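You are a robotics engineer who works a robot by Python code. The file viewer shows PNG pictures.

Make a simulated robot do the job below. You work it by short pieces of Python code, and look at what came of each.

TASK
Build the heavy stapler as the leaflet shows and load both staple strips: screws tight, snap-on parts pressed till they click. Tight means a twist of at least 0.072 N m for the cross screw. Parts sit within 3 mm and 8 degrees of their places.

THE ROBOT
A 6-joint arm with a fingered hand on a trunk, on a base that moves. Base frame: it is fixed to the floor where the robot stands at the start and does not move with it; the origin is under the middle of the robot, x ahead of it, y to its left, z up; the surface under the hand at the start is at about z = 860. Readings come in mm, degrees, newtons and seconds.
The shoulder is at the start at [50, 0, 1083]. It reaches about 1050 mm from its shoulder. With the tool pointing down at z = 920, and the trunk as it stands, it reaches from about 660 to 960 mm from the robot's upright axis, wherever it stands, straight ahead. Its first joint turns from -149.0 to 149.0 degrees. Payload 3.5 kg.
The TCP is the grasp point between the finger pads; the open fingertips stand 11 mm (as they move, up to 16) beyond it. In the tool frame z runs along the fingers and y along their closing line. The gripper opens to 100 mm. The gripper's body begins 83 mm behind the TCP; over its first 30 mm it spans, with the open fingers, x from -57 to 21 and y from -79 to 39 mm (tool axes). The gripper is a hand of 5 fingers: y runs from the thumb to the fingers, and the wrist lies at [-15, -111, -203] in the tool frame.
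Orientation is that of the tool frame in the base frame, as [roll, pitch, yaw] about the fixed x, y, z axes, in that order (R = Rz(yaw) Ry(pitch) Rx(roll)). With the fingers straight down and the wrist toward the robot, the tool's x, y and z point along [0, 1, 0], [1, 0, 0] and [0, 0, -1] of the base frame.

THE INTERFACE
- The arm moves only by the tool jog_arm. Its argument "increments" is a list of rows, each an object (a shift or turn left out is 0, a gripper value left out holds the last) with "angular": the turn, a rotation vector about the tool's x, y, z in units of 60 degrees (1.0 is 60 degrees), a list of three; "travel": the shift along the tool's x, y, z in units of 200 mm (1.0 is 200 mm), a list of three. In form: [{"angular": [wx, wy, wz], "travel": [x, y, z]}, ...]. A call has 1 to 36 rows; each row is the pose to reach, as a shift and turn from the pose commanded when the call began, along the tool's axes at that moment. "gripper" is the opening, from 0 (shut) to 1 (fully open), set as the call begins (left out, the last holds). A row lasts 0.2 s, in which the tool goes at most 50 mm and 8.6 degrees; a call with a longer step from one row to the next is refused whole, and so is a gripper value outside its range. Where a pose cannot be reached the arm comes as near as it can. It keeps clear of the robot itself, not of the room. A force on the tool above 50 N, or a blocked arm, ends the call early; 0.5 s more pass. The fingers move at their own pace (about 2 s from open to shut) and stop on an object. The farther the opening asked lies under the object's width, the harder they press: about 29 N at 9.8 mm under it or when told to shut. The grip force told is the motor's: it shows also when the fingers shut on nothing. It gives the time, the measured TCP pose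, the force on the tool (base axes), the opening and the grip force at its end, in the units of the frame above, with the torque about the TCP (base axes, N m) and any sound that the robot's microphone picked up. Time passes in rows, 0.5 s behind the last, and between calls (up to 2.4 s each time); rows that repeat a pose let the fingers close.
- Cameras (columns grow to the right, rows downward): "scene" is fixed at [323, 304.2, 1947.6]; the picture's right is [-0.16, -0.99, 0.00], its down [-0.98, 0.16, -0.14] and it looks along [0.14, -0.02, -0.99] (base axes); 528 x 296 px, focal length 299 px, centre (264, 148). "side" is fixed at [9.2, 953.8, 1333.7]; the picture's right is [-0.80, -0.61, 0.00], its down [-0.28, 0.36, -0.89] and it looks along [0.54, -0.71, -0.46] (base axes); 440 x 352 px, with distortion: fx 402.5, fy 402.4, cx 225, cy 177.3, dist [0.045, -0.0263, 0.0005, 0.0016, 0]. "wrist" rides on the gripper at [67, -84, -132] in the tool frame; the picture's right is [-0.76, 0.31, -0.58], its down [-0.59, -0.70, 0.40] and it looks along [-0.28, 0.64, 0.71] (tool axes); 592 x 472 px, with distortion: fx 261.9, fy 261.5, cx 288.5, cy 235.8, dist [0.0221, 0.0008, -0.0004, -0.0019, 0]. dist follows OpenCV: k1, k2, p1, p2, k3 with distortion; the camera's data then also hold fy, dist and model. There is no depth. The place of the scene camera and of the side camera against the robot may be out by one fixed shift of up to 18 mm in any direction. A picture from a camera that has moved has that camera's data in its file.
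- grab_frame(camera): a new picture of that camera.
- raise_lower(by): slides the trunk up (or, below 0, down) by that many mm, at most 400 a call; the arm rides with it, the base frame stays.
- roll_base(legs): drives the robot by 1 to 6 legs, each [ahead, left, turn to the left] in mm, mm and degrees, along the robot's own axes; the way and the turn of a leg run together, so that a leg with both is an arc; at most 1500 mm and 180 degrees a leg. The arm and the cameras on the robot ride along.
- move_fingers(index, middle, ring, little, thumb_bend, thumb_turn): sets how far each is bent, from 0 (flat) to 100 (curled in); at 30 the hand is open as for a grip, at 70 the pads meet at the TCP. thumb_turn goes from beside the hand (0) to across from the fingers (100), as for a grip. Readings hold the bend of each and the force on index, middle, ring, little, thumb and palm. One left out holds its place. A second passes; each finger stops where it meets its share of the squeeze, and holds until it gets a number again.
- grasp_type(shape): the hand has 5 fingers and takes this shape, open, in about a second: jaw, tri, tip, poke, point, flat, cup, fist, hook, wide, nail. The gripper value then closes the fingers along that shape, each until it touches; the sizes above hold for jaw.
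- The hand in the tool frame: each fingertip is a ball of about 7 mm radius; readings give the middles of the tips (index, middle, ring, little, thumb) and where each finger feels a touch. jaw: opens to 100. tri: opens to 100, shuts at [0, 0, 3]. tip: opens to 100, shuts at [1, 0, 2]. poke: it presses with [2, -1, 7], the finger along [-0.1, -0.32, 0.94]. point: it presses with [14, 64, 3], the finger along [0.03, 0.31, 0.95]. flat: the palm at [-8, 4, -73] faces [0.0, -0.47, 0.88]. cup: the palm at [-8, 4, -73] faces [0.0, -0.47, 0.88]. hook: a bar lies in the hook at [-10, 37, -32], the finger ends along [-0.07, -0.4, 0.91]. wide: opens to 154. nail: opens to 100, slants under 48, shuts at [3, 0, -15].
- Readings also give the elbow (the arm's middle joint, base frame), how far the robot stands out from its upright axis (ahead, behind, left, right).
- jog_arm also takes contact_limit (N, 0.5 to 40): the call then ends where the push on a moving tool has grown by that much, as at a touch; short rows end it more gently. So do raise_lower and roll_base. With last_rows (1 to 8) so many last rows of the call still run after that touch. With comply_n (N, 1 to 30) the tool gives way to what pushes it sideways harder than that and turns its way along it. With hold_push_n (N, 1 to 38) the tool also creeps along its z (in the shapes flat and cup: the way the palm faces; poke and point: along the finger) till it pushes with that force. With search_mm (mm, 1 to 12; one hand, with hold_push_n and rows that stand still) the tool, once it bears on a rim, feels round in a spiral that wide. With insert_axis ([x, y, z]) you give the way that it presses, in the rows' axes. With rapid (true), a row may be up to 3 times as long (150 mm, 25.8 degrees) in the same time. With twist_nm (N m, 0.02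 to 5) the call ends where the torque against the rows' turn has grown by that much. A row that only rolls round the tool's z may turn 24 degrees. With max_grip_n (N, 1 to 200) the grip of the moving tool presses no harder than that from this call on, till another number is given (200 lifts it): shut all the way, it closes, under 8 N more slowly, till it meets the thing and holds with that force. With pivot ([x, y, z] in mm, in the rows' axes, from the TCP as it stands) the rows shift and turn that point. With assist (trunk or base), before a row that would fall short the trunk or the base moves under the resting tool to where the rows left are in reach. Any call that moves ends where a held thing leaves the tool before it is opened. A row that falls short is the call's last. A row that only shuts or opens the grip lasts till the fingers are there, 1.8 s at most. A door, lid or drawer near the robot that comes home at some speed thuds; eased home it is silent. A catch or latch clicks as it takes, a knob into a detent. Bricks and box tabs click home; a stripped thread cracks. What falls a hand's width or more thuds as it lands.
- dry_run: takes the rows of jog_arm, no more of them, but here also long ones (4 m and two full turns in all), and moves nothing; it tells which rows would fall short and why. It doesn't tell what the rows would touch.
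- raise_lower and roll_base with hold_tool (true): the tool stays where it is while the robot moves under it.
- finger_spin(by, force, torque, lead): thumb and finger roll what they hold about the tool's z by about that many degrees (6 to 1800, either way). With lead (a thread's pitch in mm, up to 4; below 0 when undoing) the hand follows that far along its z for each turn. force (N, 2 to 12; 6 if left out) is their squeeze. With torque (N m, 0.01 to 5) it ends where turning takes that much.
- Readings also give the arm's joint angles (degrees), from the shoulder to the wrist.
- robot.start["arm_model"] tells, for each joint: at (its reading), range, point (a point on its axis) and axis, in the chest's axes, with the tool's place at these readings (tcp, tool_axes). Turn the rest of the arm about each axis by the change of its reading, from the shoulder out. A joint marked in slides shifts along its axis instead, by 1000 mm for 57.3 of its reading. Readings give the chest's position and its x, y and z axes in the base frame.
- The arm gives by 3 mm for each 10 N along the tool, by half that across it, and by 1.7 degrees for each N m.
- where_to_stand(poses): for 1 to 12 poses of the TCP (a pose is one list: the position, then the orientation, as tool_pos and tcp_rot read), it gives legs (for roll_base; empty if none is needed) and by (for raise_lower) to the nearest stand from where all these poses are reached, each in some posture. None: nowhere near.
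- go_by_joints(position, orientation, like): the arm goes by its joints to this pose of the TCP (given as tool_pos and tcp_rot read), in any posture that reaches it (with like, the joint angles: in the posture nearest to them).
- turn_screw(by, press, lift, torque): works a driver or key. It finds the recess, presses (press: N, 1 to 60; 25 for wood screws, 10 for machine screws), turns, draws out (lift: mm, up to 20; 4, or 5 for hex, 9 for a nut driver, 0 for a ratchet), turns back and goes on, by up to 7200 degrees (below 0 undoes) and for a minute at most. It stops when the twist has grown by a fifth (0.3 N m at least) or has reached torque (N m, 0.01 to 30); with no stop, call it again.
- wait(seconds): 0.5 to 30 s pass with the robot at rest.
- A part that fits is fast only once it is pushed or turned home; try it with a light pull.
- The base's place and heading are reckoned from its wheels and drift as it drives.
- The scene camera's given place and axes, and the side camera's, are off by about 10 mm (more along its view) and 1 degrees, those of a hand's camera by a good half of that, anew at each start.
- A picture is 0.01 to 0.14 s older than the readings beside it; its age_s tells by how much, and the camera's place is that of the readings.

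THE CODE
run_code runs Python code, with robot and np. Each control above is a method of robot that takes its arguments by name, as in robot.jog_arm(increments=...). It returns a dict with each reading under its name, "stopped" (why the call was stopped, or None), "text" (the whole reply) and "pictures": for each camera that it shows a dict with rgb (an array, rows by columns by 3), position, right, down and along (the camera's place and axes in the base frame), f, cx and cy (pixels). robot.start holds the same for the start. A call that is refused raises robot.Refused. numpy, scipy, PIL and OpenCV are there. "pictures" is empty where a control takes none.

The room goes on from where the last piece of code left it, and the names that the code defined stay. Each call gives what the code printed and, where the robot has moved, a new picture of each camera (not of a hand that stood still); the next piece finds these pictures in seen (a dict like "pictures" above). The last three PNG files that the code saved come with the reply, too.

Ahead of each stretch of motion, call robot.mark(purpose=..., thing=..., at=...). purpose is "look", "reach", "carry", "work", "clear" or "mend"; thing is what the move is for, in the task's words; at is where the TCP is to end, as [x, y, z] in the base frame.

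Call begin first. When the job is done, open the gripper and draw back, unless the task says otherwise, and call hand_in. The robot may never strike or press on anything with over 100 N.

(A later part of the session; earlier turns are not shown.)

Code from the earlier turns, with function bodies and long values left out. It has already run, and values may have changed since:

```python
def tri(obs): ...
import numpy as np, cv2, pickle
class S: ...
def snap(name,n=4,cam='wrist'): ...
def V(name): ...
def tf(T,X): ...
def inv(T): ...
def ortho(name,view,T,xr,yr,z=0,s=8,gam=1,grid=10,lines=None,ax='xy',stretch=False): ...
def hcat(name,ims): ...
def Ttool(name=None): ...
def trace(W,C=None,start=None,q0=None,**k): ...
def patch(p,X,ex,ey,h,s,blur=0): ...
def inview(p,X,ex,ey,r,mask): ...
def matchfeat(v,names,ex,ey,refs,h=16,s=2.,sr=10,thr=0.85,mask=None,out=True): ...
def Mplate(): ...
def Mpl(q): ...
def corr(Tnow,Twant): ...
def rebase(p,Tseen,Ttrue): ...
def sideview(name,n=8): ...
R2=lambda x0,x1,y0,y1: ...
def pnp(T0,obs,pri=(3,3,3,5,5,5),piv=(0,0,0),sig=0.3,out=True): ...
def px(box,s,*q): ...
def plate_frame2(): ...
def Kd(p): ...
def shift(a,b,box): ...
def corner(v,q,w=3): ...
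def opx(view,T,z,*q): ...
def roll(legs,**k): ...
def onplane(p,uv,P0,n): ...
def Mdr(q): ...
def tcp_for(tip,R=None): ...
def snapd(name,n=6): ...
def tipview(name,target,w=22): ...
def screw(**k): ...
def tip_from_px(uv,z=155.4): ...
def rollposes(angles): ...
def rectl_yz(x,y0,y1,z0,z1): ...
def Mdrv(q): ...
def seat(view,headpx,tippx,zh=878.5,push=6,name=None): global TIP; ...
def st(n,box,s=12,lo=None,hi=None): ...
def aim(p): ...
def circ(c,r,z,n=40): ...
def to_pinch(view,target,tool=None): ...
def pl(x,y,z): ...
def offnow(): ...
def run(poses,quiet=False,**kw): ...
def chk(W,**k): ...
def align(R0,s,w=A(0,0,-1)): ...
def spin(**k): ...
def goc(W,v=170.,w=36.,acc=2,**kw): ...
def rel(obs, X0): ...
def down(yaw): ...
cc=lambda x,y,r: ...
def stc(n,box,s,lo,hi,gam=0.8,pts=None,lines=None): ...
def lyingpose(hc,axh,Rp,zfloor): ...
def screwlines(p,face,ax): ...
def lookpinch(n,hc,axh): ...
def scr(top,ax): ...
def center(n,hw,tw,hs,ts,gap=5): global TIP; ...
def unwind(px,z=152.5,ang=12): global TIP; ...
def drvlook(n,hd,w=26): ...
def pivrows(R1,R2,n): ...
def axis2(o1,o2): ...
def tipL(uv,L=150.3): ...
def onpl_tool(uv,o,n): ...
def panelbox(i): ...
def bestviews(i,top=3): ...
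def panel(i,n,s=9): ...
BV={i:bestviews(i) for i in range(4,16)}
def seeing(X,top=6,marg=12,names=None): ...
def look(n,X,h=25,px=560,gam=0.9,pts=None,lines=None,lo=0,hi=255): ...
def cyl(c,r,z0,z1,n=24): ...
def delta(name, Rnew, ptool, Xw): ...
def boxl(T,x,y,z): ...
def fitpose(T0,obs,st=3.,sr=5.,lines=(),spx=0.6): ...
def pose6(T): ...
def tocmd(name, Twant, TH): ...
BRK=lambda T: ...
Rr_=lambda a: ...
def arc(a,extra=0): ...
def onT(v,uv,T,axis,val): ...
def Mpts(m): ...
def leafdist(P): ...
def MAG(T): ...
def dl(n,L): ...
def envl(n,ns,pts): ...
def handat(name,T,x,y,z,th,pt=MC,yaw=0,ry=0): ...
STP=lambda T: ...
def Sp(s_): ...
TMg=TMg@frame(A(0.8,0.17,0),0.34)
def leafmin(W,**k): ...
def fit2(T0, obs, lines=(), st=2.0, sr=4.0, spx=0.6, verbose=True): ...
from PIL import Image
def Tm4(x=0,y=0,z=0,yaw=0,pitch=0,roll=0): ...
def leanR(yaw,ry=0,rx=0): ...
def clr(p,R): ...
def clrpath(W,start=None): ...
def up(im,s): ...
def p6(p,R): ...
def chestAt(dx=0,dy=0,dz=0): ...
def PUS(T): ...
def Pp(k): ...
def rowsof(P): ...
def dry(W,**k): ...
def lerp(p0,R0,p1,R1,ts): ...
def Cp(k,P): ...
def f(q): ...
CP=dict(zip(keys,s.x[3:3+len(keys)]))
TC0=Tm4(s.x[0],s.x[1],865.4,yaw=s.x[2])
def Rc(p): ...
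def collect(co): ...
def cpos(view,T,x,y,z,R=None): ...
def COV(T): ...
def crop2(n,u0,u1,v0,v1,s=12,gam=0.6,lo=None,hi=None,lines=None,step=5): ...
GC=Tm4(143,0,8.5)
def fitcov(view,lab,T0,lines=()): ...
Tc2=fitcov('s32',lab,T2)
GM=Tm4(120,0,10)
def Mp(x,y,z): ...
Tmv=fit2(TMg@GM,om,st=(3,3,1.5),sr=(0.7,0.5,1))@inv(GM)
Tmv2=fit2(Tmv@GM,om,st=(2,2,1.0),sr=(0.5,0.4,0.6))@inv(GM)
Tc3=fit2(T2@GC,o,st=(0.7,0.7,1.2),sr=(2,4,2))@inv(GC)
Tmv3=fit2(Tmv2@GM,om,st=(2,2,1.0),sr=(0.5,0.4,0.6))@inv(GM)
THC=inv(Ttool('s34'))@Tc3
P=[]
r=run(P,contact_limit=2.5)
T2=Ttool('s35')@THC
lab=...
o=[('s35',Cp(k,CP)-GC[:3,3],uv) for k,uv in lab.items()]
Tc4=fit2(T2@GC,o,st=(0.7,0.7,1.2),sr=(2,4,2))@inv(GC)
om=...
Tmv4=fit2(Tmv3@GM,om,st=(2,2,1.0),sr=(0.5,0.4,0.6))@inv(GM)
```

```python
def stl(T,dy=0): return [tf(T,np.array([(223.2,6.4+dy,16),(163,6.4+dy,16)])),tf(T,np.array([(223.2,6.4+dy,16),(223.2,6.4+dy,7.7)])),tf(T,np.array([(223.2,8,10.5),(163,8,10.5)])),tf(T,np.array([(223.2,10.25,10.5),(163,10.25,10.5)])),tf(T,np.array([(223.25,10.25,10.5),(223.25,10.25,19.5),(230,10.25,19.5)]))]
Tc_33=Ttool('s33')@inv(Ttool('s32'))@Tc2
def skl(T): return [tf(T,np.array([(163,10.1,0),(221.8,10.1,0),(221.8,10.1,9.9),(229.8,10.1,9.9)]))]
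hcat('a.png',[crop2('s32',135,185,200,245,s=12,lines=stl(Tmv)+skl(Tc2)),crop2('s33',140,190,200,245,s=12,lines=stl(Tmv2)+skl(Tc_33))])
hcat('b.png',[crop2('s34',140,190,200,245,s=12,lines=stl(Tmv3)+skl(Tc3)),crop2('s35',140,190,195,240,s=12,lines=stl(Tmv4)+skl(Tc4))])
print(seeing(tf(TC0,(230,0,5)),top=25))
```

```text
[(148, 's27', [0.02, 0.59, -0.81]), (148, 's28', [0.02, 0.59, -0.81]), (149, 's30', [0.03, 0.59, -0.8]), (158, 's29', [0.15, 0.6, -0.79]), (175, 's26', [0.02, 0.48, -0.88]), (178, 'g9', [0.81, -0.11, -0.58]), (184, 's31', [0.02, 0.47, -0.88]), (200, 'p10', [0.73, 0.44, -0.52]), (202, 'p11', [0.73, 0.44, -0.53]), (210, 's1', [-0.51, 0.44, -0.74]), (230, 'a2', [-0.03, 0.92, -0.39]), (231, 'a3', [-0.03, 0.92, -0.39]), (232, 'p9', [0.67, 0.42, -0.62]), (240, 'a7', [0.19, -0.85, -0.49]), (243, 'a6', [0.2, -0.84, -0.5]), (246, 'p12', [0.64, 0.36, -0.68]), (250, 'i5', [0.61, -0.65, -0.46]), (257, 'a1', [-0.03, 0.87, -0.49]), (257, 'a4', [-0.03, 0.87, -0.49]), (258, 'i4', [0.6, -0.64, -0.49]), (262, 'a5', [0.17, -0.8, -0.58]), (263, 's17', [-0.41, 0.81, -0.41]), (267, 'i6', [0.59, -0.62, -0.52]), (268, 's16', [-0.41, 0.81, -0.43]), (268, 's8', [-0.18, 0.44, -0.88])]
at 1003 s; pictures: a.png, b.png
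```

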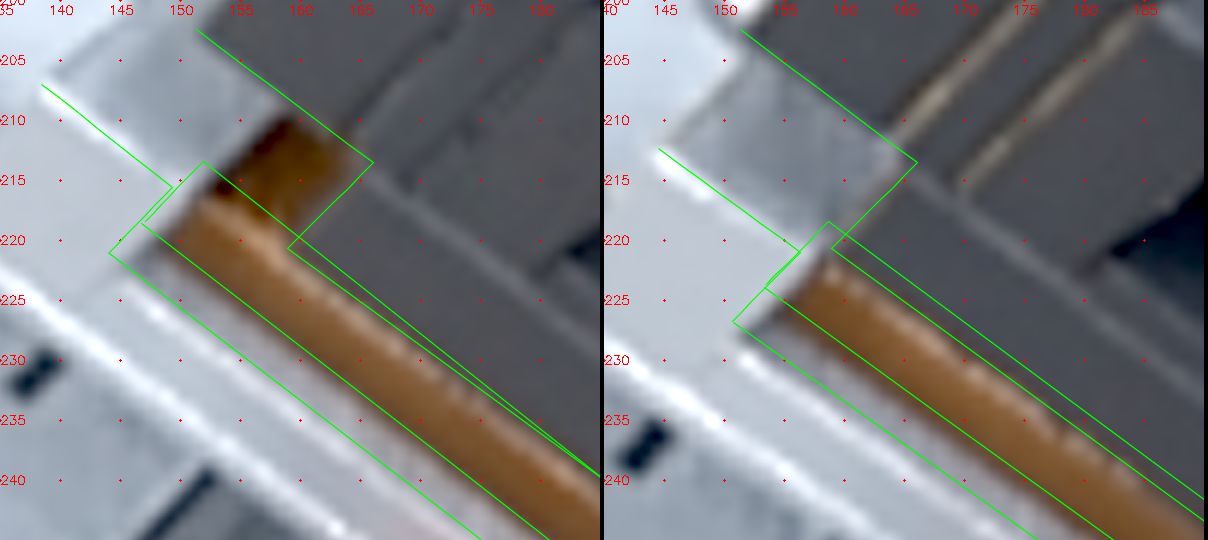

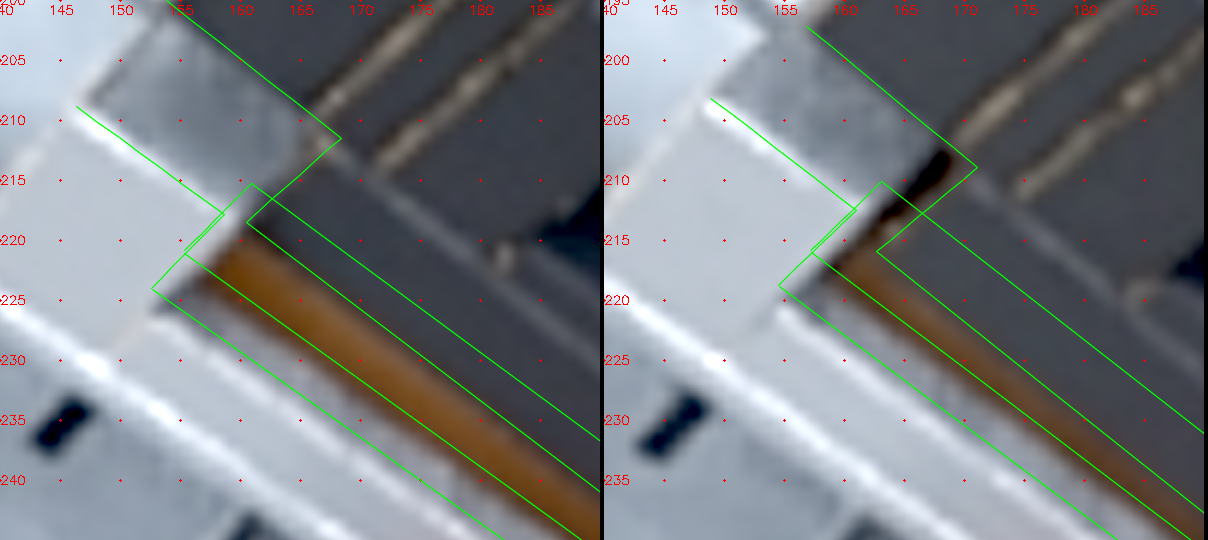

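```python
def covpose(xo,yr,zr,yn,zn):
    # cover pose in the magazine from its skirt ends (rear at 25.4, nose at 221.8)
    yw=np.degrees((yn-yr)/196.4); pt=-np.degrees((zn-zr)/196.4)
    T_=Tm4(0,0,0,yaw=yw,pitch=pt); T_[:3,3]=np.array([25.4+xo,yr,zr])-T_[:3,:3]@np.array([25.4,0,0]); return T_
Tnow=Tmv4@covpose(-0.27,1.0,10.4,-1.5,16.0)@Tm4(roll=0.3)
THC=inv(Ttool('s35'))@Tnow
P=[tocmd('s35',Tmv4@covpose(*a_)@Tm4(roll=0.3),THC) for a_ in [(-0.27,1.0,12.5,-1.5,18.1),(-0.27,0.6,13.4,-0.7,18.6),(-0.27,0.1,13.6,0.2,18.6)]]
print([np.round(q[0]-S.cp,1) for q in P])
r=run(P)
snapd('s36',4); print(r['fingertips'])
T2=Ttool('s36')@THC; print(tf(inv(Tmv4)@T2,(221.8,0,0)), tf(inv(Tmv4)@T2,(25.4,0,0)))
hcat('a.png',[crop2('s36',132,228,150,235,s=12)])
hcat('b.png',[crop2('s36',345,420,335,420,s=10)])
```

```text
[array([0. , 0. , 2.1]), array([0.4, 0. , 2.8]), array([0.7, 0. , 2.8])]
t 1003.9 pos [395.7, 542.2, 928.7] rot [178.7, 9.3, -82.9] F [0.2, -0.6, -1.2] T [0.02, 0.01, 0.0] w 16.7 gf 11.8 stop None
    touch: [[7.9, 10.0, 4.2], [-8.4, 10.3, 3.2], -, -, [0.6, -10.9, 3.0]] | joints allow a turn about the tool's z of: [290.0, -10.0] | stops so far: 1, the hardest at 53 N
    meas-cmd [ 2.37  3.46 -1.72] [ 0.43 -0.15 -0.29] q [-42.3, 86.0, 0.0, 16.6, 29.9, -112.2, -142.9] chest z 1182.6
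[[8.1, 15.0, 4.0], [-8.6, 15.6, 3.3], [-22.6, -19.0, -55.8], [-31.8, -16.1, -63.8], [-0.1, -16.0, 3.0]]
[220.76  -0.65  18.34] [24.4  -0.03 14.49]
at 1004 s; pictures: scene, wrist, side, a.png, b.png
```

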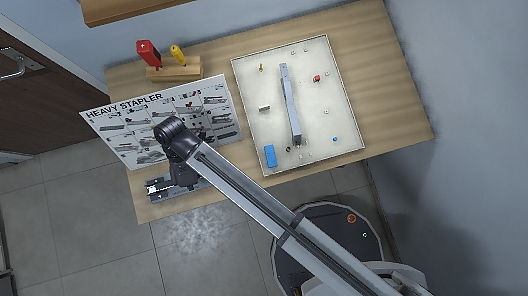

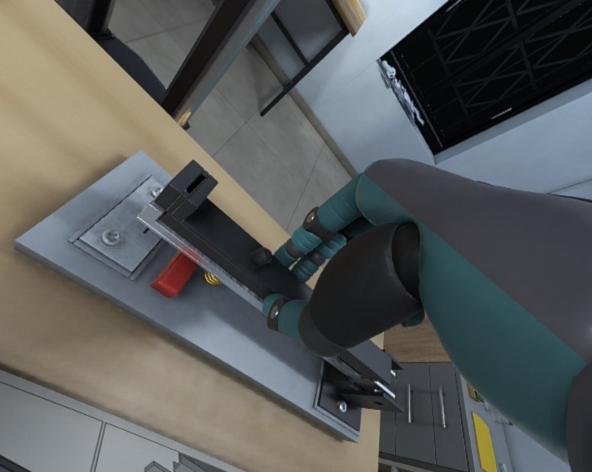

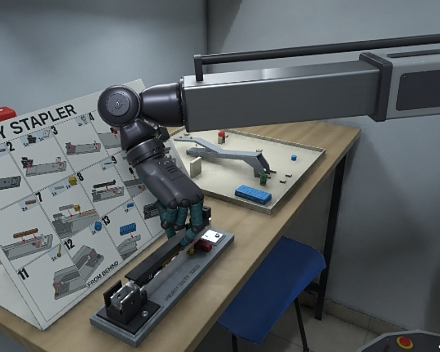

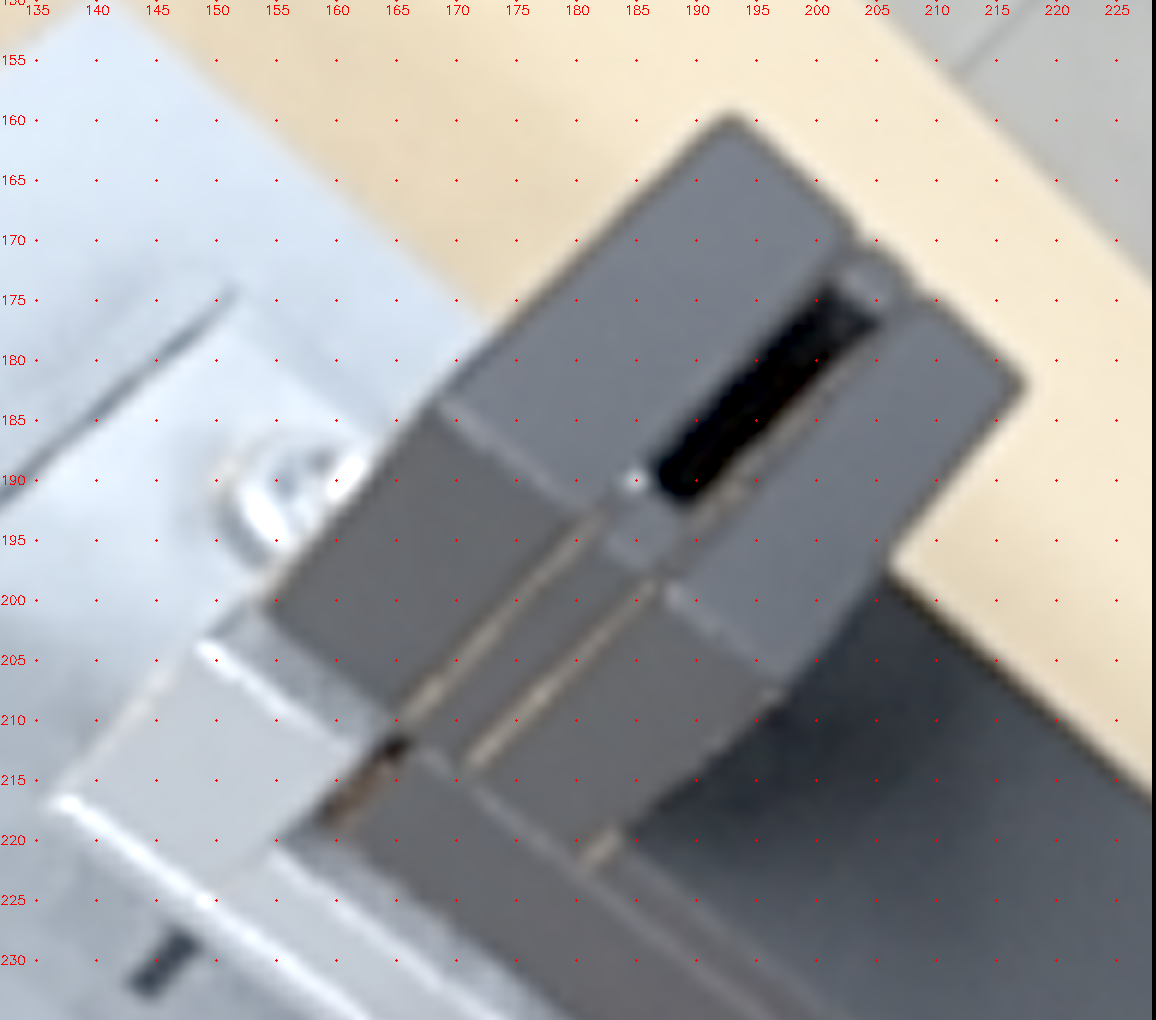

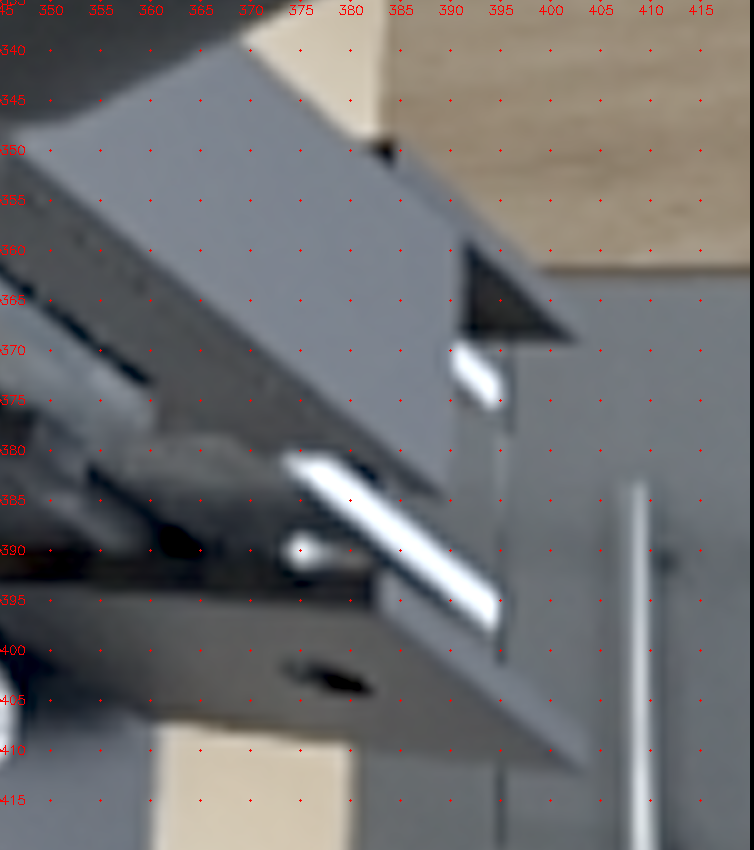

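```python
lab={'f-':(192.8,158.8),'b-':(217.9,182),'b+':(197.3,207.3),'f+':(168,183.5),'fb+':(153.3,200.7),'sf+':(160.3,219.2),'r+':(389.5,384.8),'sr+':(370.5,380.2)}
o=[('s36',Cp(k,CP)-GC[:3,3],uv) for k,uv in lab.items()]
Tc5=fit2(T2@GC,o,st=(0.7,0.7,1.0),sr=(2,4,2))@inv(GC)
om=[('s36',Mp(230,10.25,19.5),(148.4,203.7)),('s36',Mp(223.25,10.25,19.5),(161.9,212.4)),('s36',Mp(230,10.25,0),(136.3,216.6)),('s36',Mp(-13.46,10.25,19.94),(394.5,398.8)),('s36',Mp(-13.46,-8,19.94),(395,376.3))]
Tmv5=fit2(Tmv4@GM,om,st=(2,2,1.0),sr=(0.5,0.4,0.6))@inv(GM)
print('cover in mag',pose6(inv(Tmv5)@Tc5), tf(inv(Tmv5)@Tc5,(221.8,0,0)), tf(inv(Tmv5)@Tc5,(25.4,0,0)))
hcat('a.png',[crop2('s36',140,190,195,240,s=12,lines=stl(Tmv5)+skl(Tc5)),crop2('s36',345,405,355,410,s=11,lines=COV(Tc5)+MAG(Tmv5)),crop2('s36',345,405,355,410,s=11)])
```

```text
dq [-0.01  1.01  0.71 -0.17  2.56  0.17] sd [0.12 0.32 0.46 0.67 0.21 0.17] res [ 0.2  0.5 -0.2 -0.1 -0.5 -0.2  0.2 -0.2  0.2  0.   0.2 -0.1 -0.3 -0.3  0.2 -0. ]
dq [-0.8  -0.13  0.45 -0.01 -0.04 -0.01] sd [0.16 0.37 0.63 0.45 0.27 0.17] res [ 0.8 -0.4 -0.9  0.2  0.1  0.3 -0.1 -0.   0.1 -0. ]
cover in mag [-0.57  0.67 20.74  0.31  1.48  0.02] [221.16   0.74  15.01] [24.82  0.67 20.08]
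at 1004 s; pictures: a.png
```

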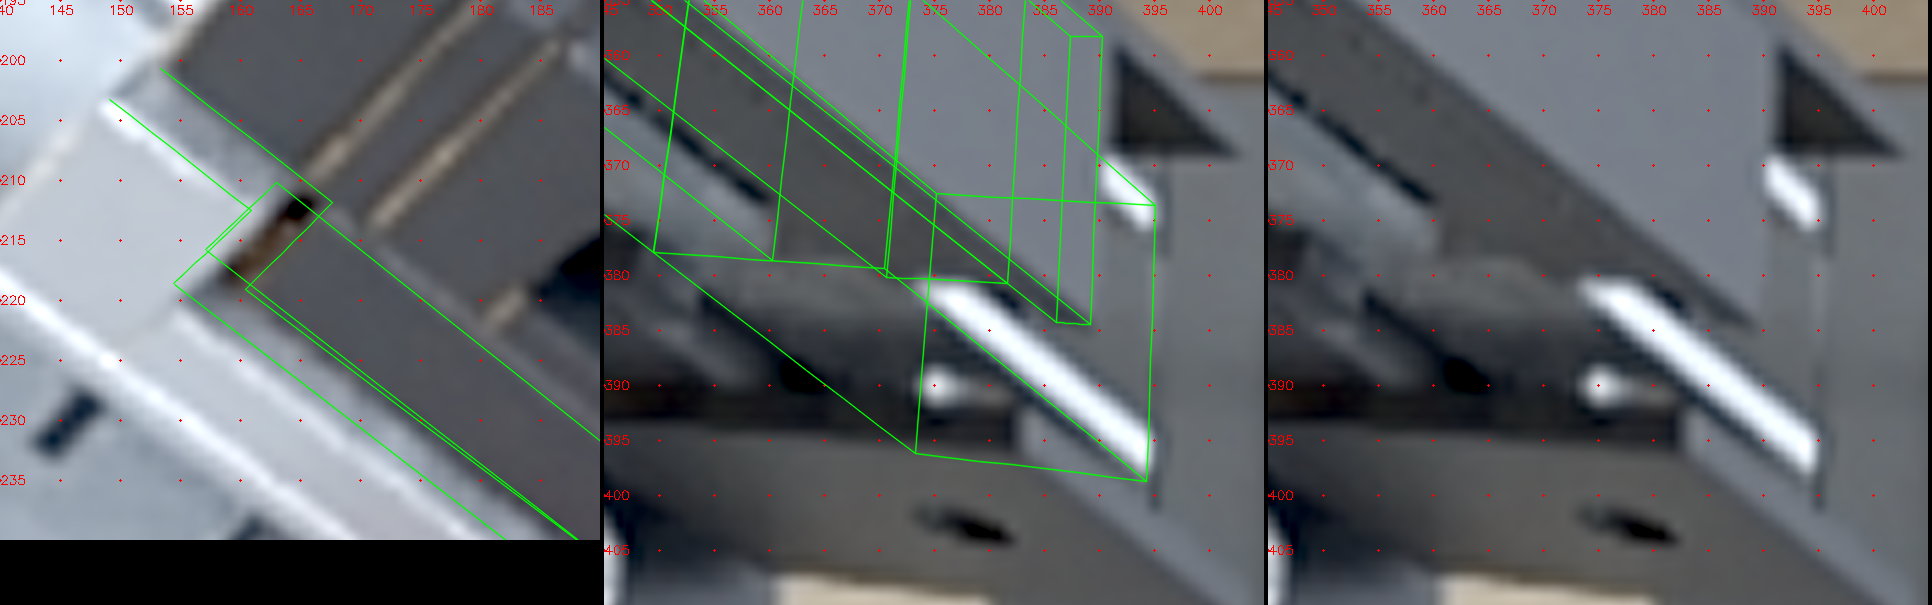

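```python
Tnow=Tmv5@covpose(-0.6,0.2,19.2,0.2,14.2)@Tm4(roll=0.2)
THC=inv(Ttool('s36'))@Tnow
seq=[(0.1,0.1,19.4,0.1,14.0),(0.1,0,17.8,0,13.3),(0.1,0,16.2,0,12.7),(0.1,0,14.6,0,12.1),(0.1,0,13,0,11.5),(0.1,0,11.4,0,10.9),(0.1,0,10.2,0,10.2),(0.1,0,9.3,0,9.3)]
P=[tocmd('s36',Tmv5@covpose(*a_),THC) for a_ in seq]
print([np.round(q[0]-S.cp,1) for q in P])
r=run(P,contact_limit=2.5)
snapd('s37',4); print(r['fingertips'])
T2=Ttool('s37')@THC; print(tf(inv(Tmv5)@T2,(221.8,0,0)), tf(inv(Tmv5)@T2,(25.4,0,0)))
hcat('a.png',[crop2('s37',132,228,150,235,s=9),crop2('s37',345,420,335,420,s=9)])
```

```text
[array([ 0. , -0.7, -0. ]), array([-0.1, -0.7, -1.1]), array([-0.1, -0.6, -2.1]), array([-0.1, -0.6, -3.1]), array([-0.2, -0.5, -4.1]), array([-0.2, -0.4, -5.1]), array([-0.2, -0.4, -6. ]), array([-0.3, -0.4, -6.9])]
t 1006.1 pos [395.9, 540.8, 922.6] rot [178.4, 7.5, -82.6] F [0.3, -0.9, 1.7] T [-0.01, 0.01, 0.0] w 16.7 gf 12.2 stop stopped in row 8: the force on the tool changed by as much as was asked; the commanded pose now lies on the row's line, as far along as the tool got
    touch: [[8.1, 9.5, 3.3], [-9.0, 10.9, 2.5], -, -, [-1.1, -10.6, 4.2]] | joints allow a turn about the tool's z of: [290.0, -10.0] | stops so far: 1, the hardest at 53 N | stopped in row 8: the force on the tool changed by as much as was asked; the commanded pose now lies on the row's line, as far along as the tool got
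    meas-cmd [ 3.   3.  -2.2] [ 0.08 -0.08  0.02] q [-42.6, 85.5, 0.0, 16.9, 28.9, -112.9, -142.3] chest z 1182.6
[[8.1, 15.0, 4.0], [-8.6, 15.6, 3.3], [-22.6, -19.0, -55.8], [-31.8, -16.1, -63.8], [-0.1, -16.0, 3.0]]
[222.98   0.89  10.63] [26.58  0.04  9.44]
at 1006 s; pictures: scene, wrist, side, a.png
```

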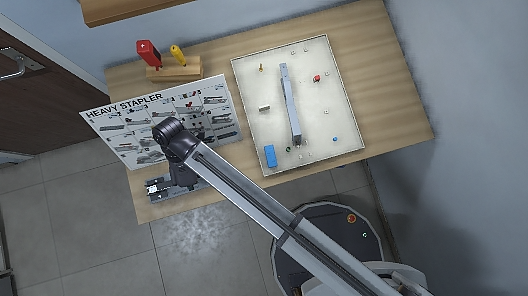

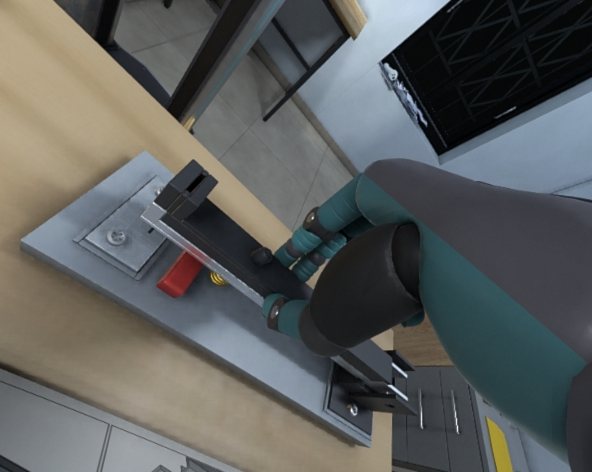

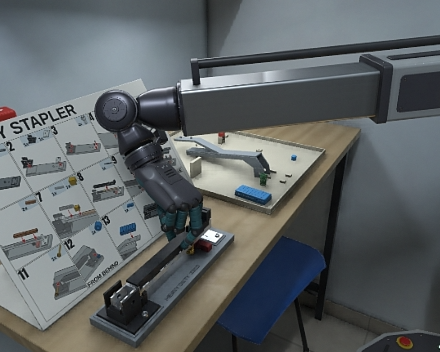

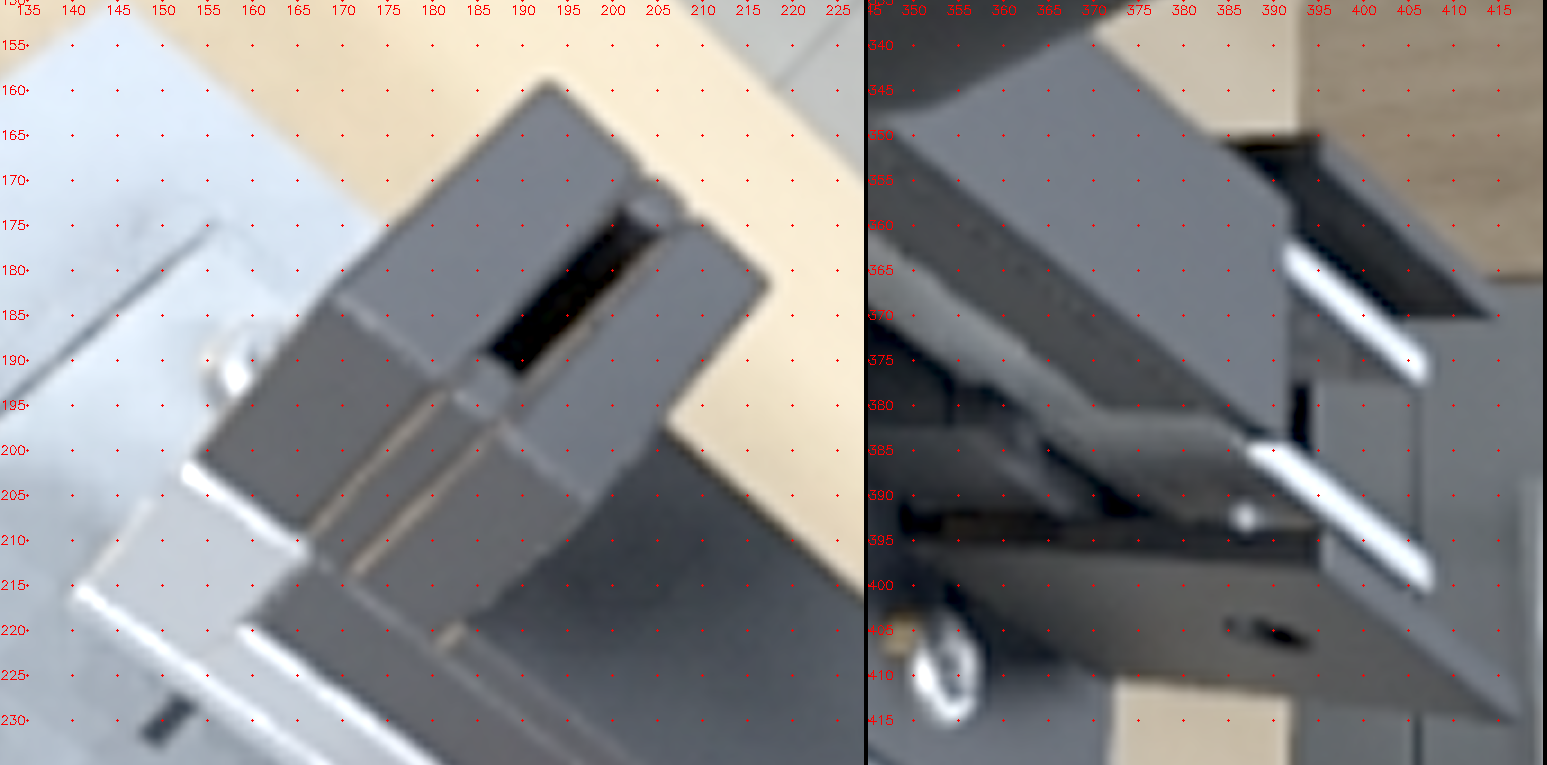

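```python
robot.mark(purpose='work',thing='cover',at=[396,541,918])
p0=S.cp.copy(); R0=S.cR.copy()
r=run([(p0+np.array([0,0,-1.0*i]),R0) for i in range(1,8)],contact_limit=13)
print(r['text'][:600])
snapd('s38',4)
hcat('a.png',[crop2('s38',132,228,150,235,s=9),crop2('s38',345,420,335,420,s=9)])
```

```text
t 1008.0 pos [396.1, 542.5, 919.8] rot [178.4, 7.6, -82.7] F [-0.2, -0.7, 11.6] T [0.0, 0.0, 0.0] w 17.1 gf 12.0 stop None
    touch: [[8.2, 10.3, 3.5], [-8.7, 10.4, 3.3], -, -, [0.2, -10.9, 3.2]] | joints allow a turn about the tool's z of: [290.0, -10.0] | heard: snap | stops so far: 1, the hardest at 53 N
    meas-cmd [3.2 4.7 2. ] [ 0.18 -0.06 -0.08] q [-42.7, 85.3, 0.0, 17.0, 28.9, -112.7, -142.4] chest z 1183.1
time_s: 1008.0
tool_pos: [396.1, 542.5, 919.8]
tcp_rot: [178.4, 7.6, -82.7]
ft_force: [-0.2, -0.7, 11.6]
wrist_torque: [0.0, 0.0, 0.0]
grip_width: 17.1
gripper_force: 12.0
shape: tri
bend: [65.0, 64.0, 100.0, 100.0, 64.0, 100.0]
finger forces: [5.7, 6.1, 0.0, 0.0, 11.5, 0.0]
fingertips: [[8.1, 15.0, 4.0], [-8.6, 15.6, 3.3], [-22.6, -19.0, -55.8], [-31.8, -16.1, -63.8], [-1.0, -16.0, 3.1]]
touch: [[8.2, 10.3, 3.5], [-8.7, 10.4, 3.3], -, -, [0.2, -10.9, 3.2]]
joint angles: [-42.7, 85.3, 0.0, 17.0, 28.9, -112.7, -142.4]
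elbow: [442.5, 475.1, 1129.6]
joints allow a turn about the tool's z of: [290
at 1008 s; pictures: scene, wrist, side, a.png
```

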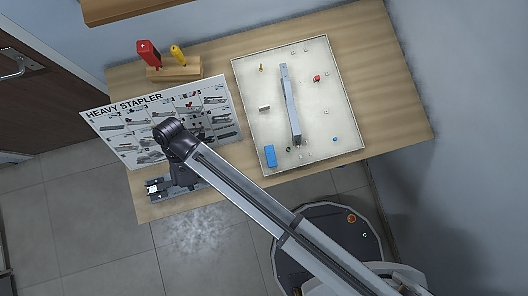

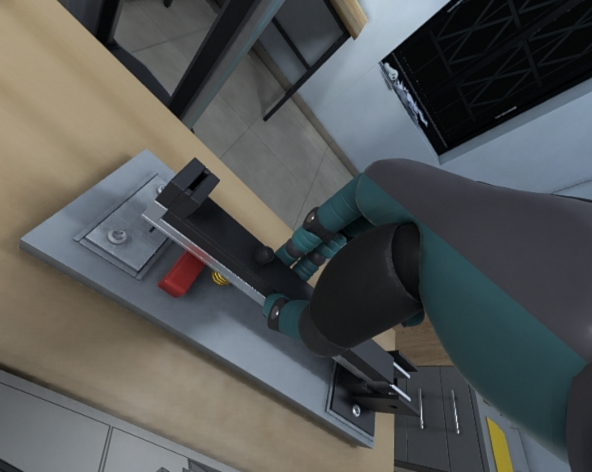

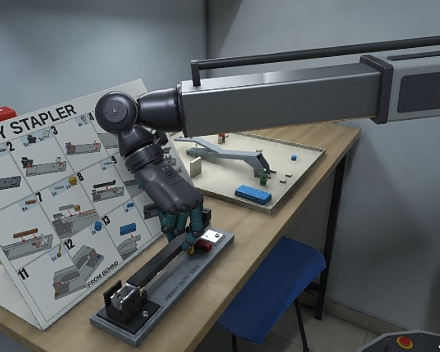

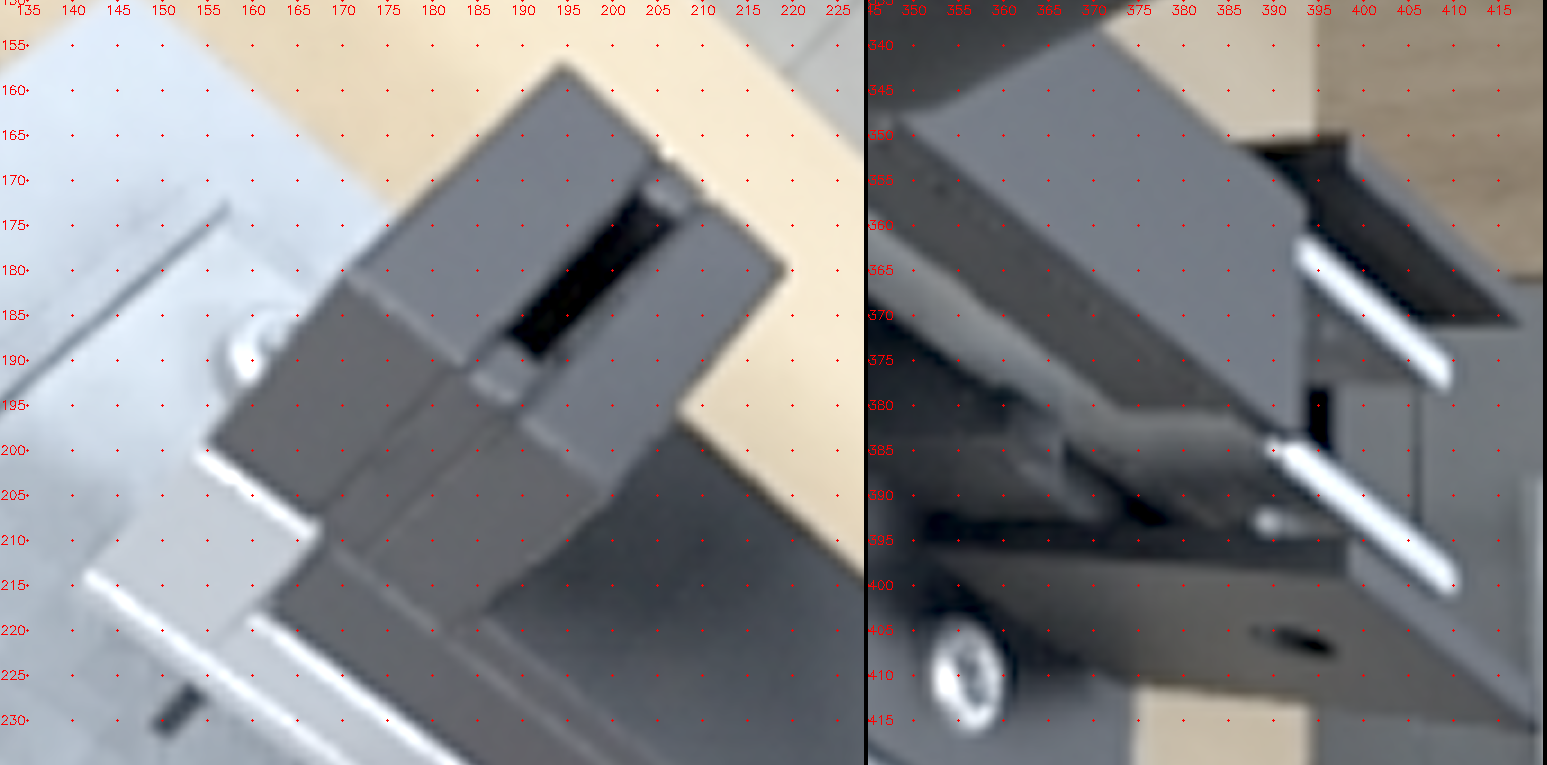

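```python
Xg_=np.array([445,196,878.]); Xb=np.array([686,47,890.])
sg_=seeing(Xg_,top=14); print(sg_); sb_=seeing(Xb,top=14); print(sb_)
hcat('a.png',[look(n[1],Xg_,h=28,px=400,gam=0.7) for n in sg_[:4]])
hcat('b.png',[look(n[1],Xg_,h=28,px=400,gam=0.7) for n in sg_[4:8]])
hcat('c.png',[look(n,Xb,h=28,px=400,gam=0.7) for n in ['s14','s16','s19','s20']])
```

```text
Traceback (most recent call last):
  File "code434", line 2, in <module>
    sg_=seeing(Xg_,top=14); print(sg_); sb_=seeing(Xb,top=14); print(sb_)
  File "code273", line 11, in seeing
    if handmask(p)[int(u[1]),int(u[0])]: continue
       ~~~~~~~~~~~^^^^^^^^^^^^^^^^^^^^^
IndexError: index 343 is out of bounds for axis 0 with size 296
at 1008 s; pictures: none, as the robot has not moved
```

```python
for n in ['sc15','sd24','sd35']: S.views[n]['fixed']=True
FIX={n:S.views.pop(n) for n in ['sc15','sd24','sd35']}
sg_=seeing(Xg_,top=14); print(sg_); sb_=seeing(Xb,top=14); print(sb_)
hcat('a.png',[look(n[1],Xg_,h=28,px=400,gam=0.7) for n in sg_[:4]])
hcat('b.png',[look(n[1],Xg_,h=28,px=400,gam=0.7) for n in sg_[4:8]])
hcat('c.png',[look(n,Xb,h=28,px=400,gam=0.7) for n in ['s14','s16','s19','s20']])
```

```text
[(167, 'a1', [-0.33, 0.72, -0.61]), (167, 'a4', [-0.33, 0.72, -0.61]), (169, 'p10', [0.68, 0.09, -0.73]), (171, 'p11', [0.67, 0.1, -0.73]), (200, 'p9', [0.58, 0.1, -0.81]), (203, 'h1', [0.38, -0.83, -0.41]), (203, 'h2', [0.38, -0.83, -0.41]), (213, 's14', [-0.61, 0.55, -0.57]), (215, 'p12', [0.52, 0.03, -0.86]), (226, 'h3', [0.36, -0.82, -0.45]), (250, 'g8', [0.35, -0.81, -0.47]), (261, 'g6', [0.27, -0.84, -0.47]), (261, 'g7', [0.27, -0.84, -0.47]), (276, 'q5', [-0.22, 0.89, -0.39])]
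[(112, 's19', [0.21, 0.28, -0.94]), (114, 's18', [0.21, 0.29, -0.93]), (119, 'j2', [0.47, -0.18, -0.86]), (119, 's17', [0.19, 0.27, -0.94]), (125, 's16', [0.18, 0.27, -0.95]), (132, 's20', [0.18, 0.23, -0.96]), (135, 's15', [0.14, 0.26, -0.96]), (138, 'r10', [-0.43, -0.6, -0.67]), (138, 'r11', [-0.43, -0.6, -0.68]), (142, 'j1', [0.47, -0.02, -0.88]), (155, 'j3', [0.35, -0.13, -0.93]), (155, 's14', [0.21, 0.18, -0.96]), (158, 'a2', [0.85, 0.15, -0.51]), (158, 'a3', [0.84, 0.15, -0.51])]
at 1008 s; pictures: a.png, b.png, c.png
```

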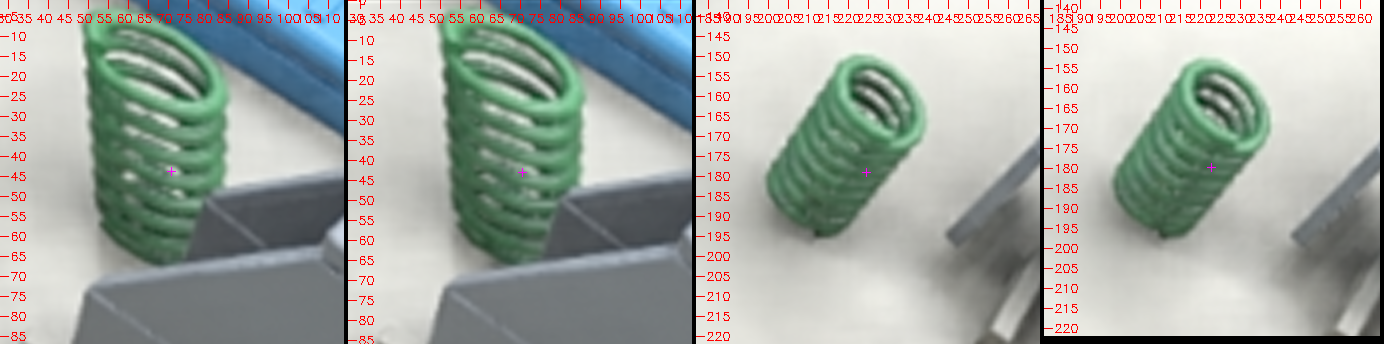

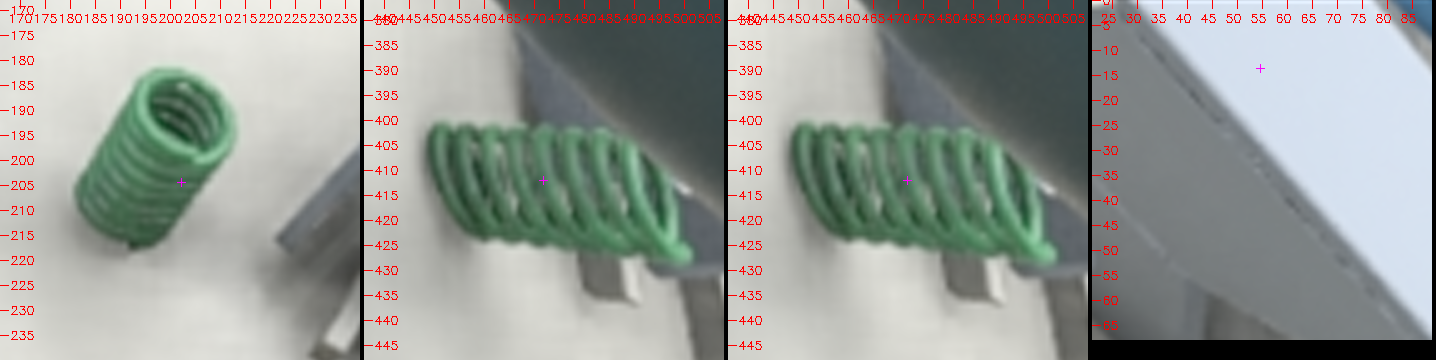

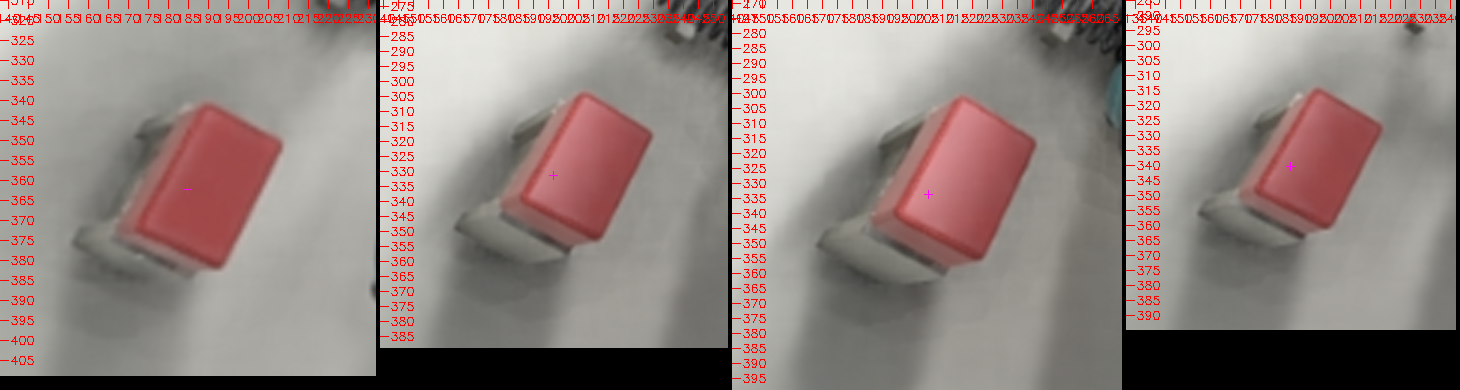

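```python
def tr(o): return tri([(V(n),uv) for n,uv in o])
print('top',tr([('p10',(227,162.5)),('p9',(202.7,191.5)),('a1',(67,14)),('h1',(494,414.5))]))
print('bot',tr([('p10',(210.5,184.5)),('p9',(190,208)),('h1',(454.5,412.5))]))
hcat('c.png',[look(n,Xb,h=28,px=520,gam=0.7) for n in ['r10','a2','j2']])
Tg0=Tm4(445,196,865.4)
hcat('a.png',[crop2('p10',190,265,140,215,s=8),crop2('h1',440,510,385,445,s=9)])
```

```text
top (array([442.34, 199.89, 893.36]), [array([ 1.1, -0. ]), array([0.2, 0.6]), array([ 1.3, -1.3]), array([-1.4,  0.6])])
bot (array([441.73, 200.81, 868.12]), [array([-0.6, -0.3]), array([0.2, 0.6]), array([ 0.3, -0.4])])
at 1008 s; pictures: c.png, a.png
```

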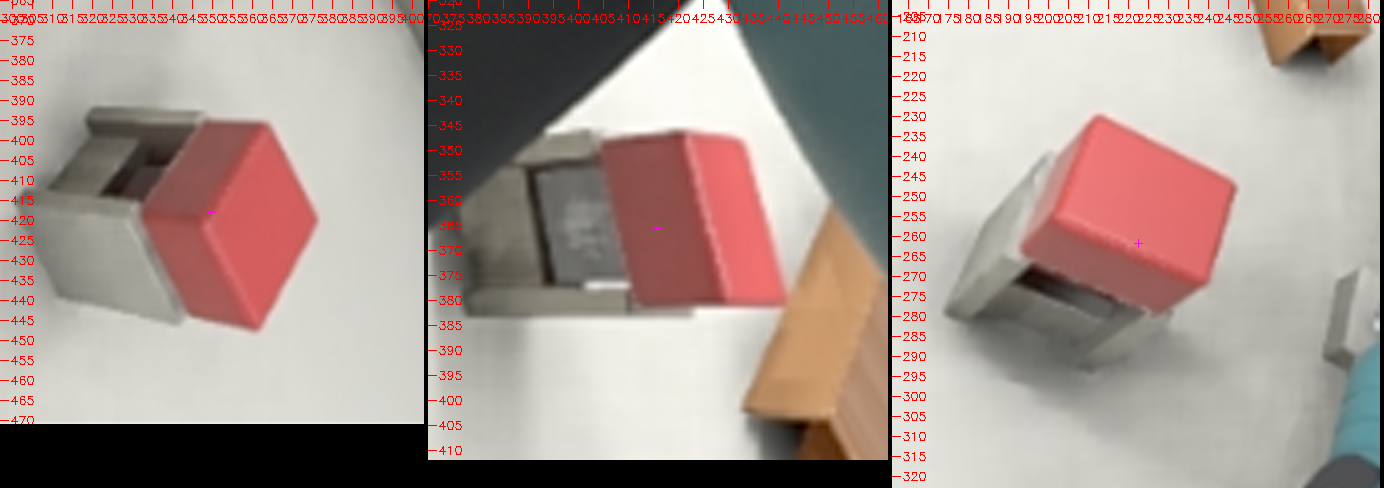

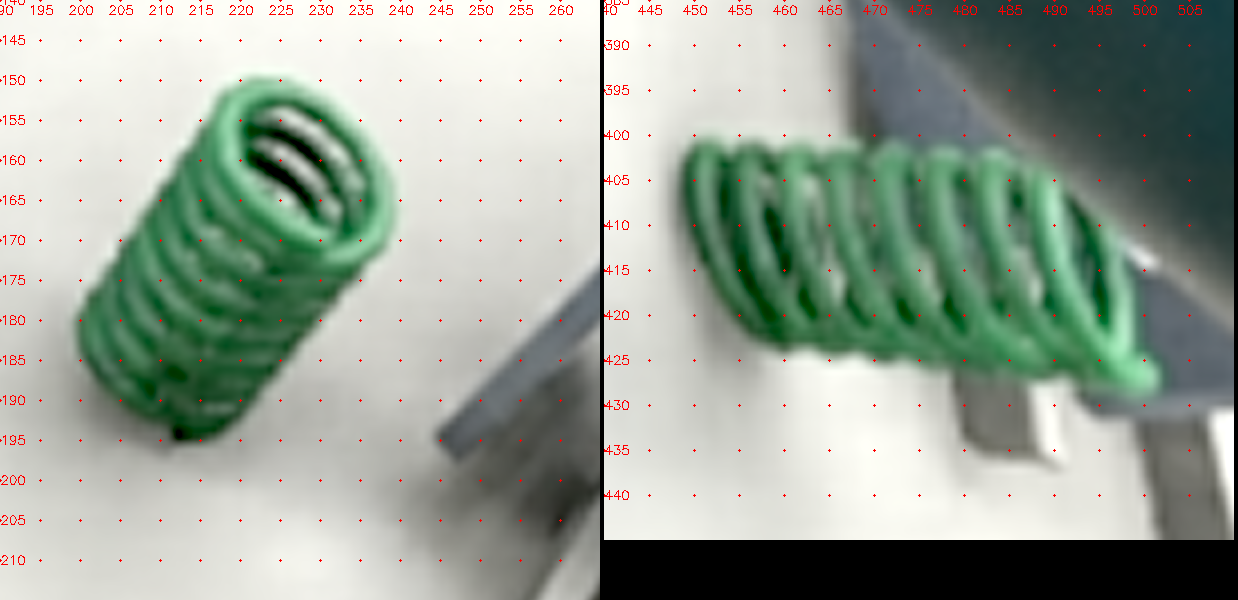

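```python
c=S.cp.copy(); R0=S.cR.copy()
for yw in (150,158,165):
    W=[(c+np.array([0,0,40]),R0),(np.array([395,400,962.]),leanR(172,-4)),(np.array([425,240,950.]),down(yw+2)),(np.array([439,197,925.]),down(yw)),(np.array([439,197,893.]),down(yw)),(np.array([430,240,960.]),down(yw)),(tf(TMg,(169,0,75)),down(yw)),(tf(TMg,(169,0,48)),down(yw))]
    print(yw,dry(W).split('\n')[0],clrpath(W)); Q=trace(W)
TL0=Tm4(450,170,865.4)
ortho('o.png','p9',TL0,(-50,70),(-50,70),z=0,s=8,grid=10)
print(tr([('p10',(245,195)),('p9',(221.3,215.5))]))
```

```text
150 every row is in reach {'dmin': np.int64(613), 'dmax': np.int64(771), 'wrist': np.int64(106), 'cam': np.int64(89), 'hand': np.int64(85), 'icam': 0, 'n': 26}
n 26 min [ -42.7   83.6    0.     7.6   26.1 -114.6 -142.2] max [ -13.1   89.2    0.    16.6   35.  -100.  -108.1] end [ -39.1   87.3    0.    13.8   34.9 -100.  -108.5] bad [(1, 5), (2, 5), (3, 5)]
158 every row is in reach {'dmin': np.int64(621), 'dmax': np.int64(771), 'wrist': np.int64(106), 'cam': np.int64(89), 'hand': np.int64(85), 'icam': 0, 'n': 26}
n 26 min [ -42.7   83.7    0.     8.1   22.9 -115.2 -142.2] max [ -14.3   89.2    0.    16.6   33.4 -104.2 -114.3] end [ -39.7   87.3    0.    14.5   33.3 -104.2 -114.6] bad [(1, 5), (2, 5), (3, 5), (7, 5), (8, 5), (9, 5), (10, 5), (11, 5), (14, 5), (15, 5), (16, 5)]
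165 would fall short: row 10, 11, 12, 15, 16, 17 (row 10: joint 5 at its end (1 is at the shoulder); short by 24.0 mm and 1.0 degrees; another posture of the arm reaches the last pose; with assist the robot looks for a place from which the rows are in reach) {'dmin': np.int64(627), 'dmax': np.int64(771), 'wrist': np.int64(106), 'cam': np.int64(89), 'hand': np.int64(85), 'icam': 0, 'n': 26}
n 26 min [ -42.7   83.7    0.     8.4   19.8 -117.4 -146. ] max [ -15.4   89.3    0.    16.6   31.6 -107.6 -119.9] end [ -40.4   87.3    0.    15.1   31.5 -107.6 -120.2] bad [(1, 5), (2, 5), (3, 5), (6, 5), (7, 5), (8, 5), (9, 5), (10, 5), (11, 5), (12, 5), (13, 5), (14, 5)]
(array([454.47, 180.23, 870.68]), [array([-0.2, -0.3]), array([0.2, 0.2])])
at 1008 s; pictures: scene, wrist, side, o.png
```

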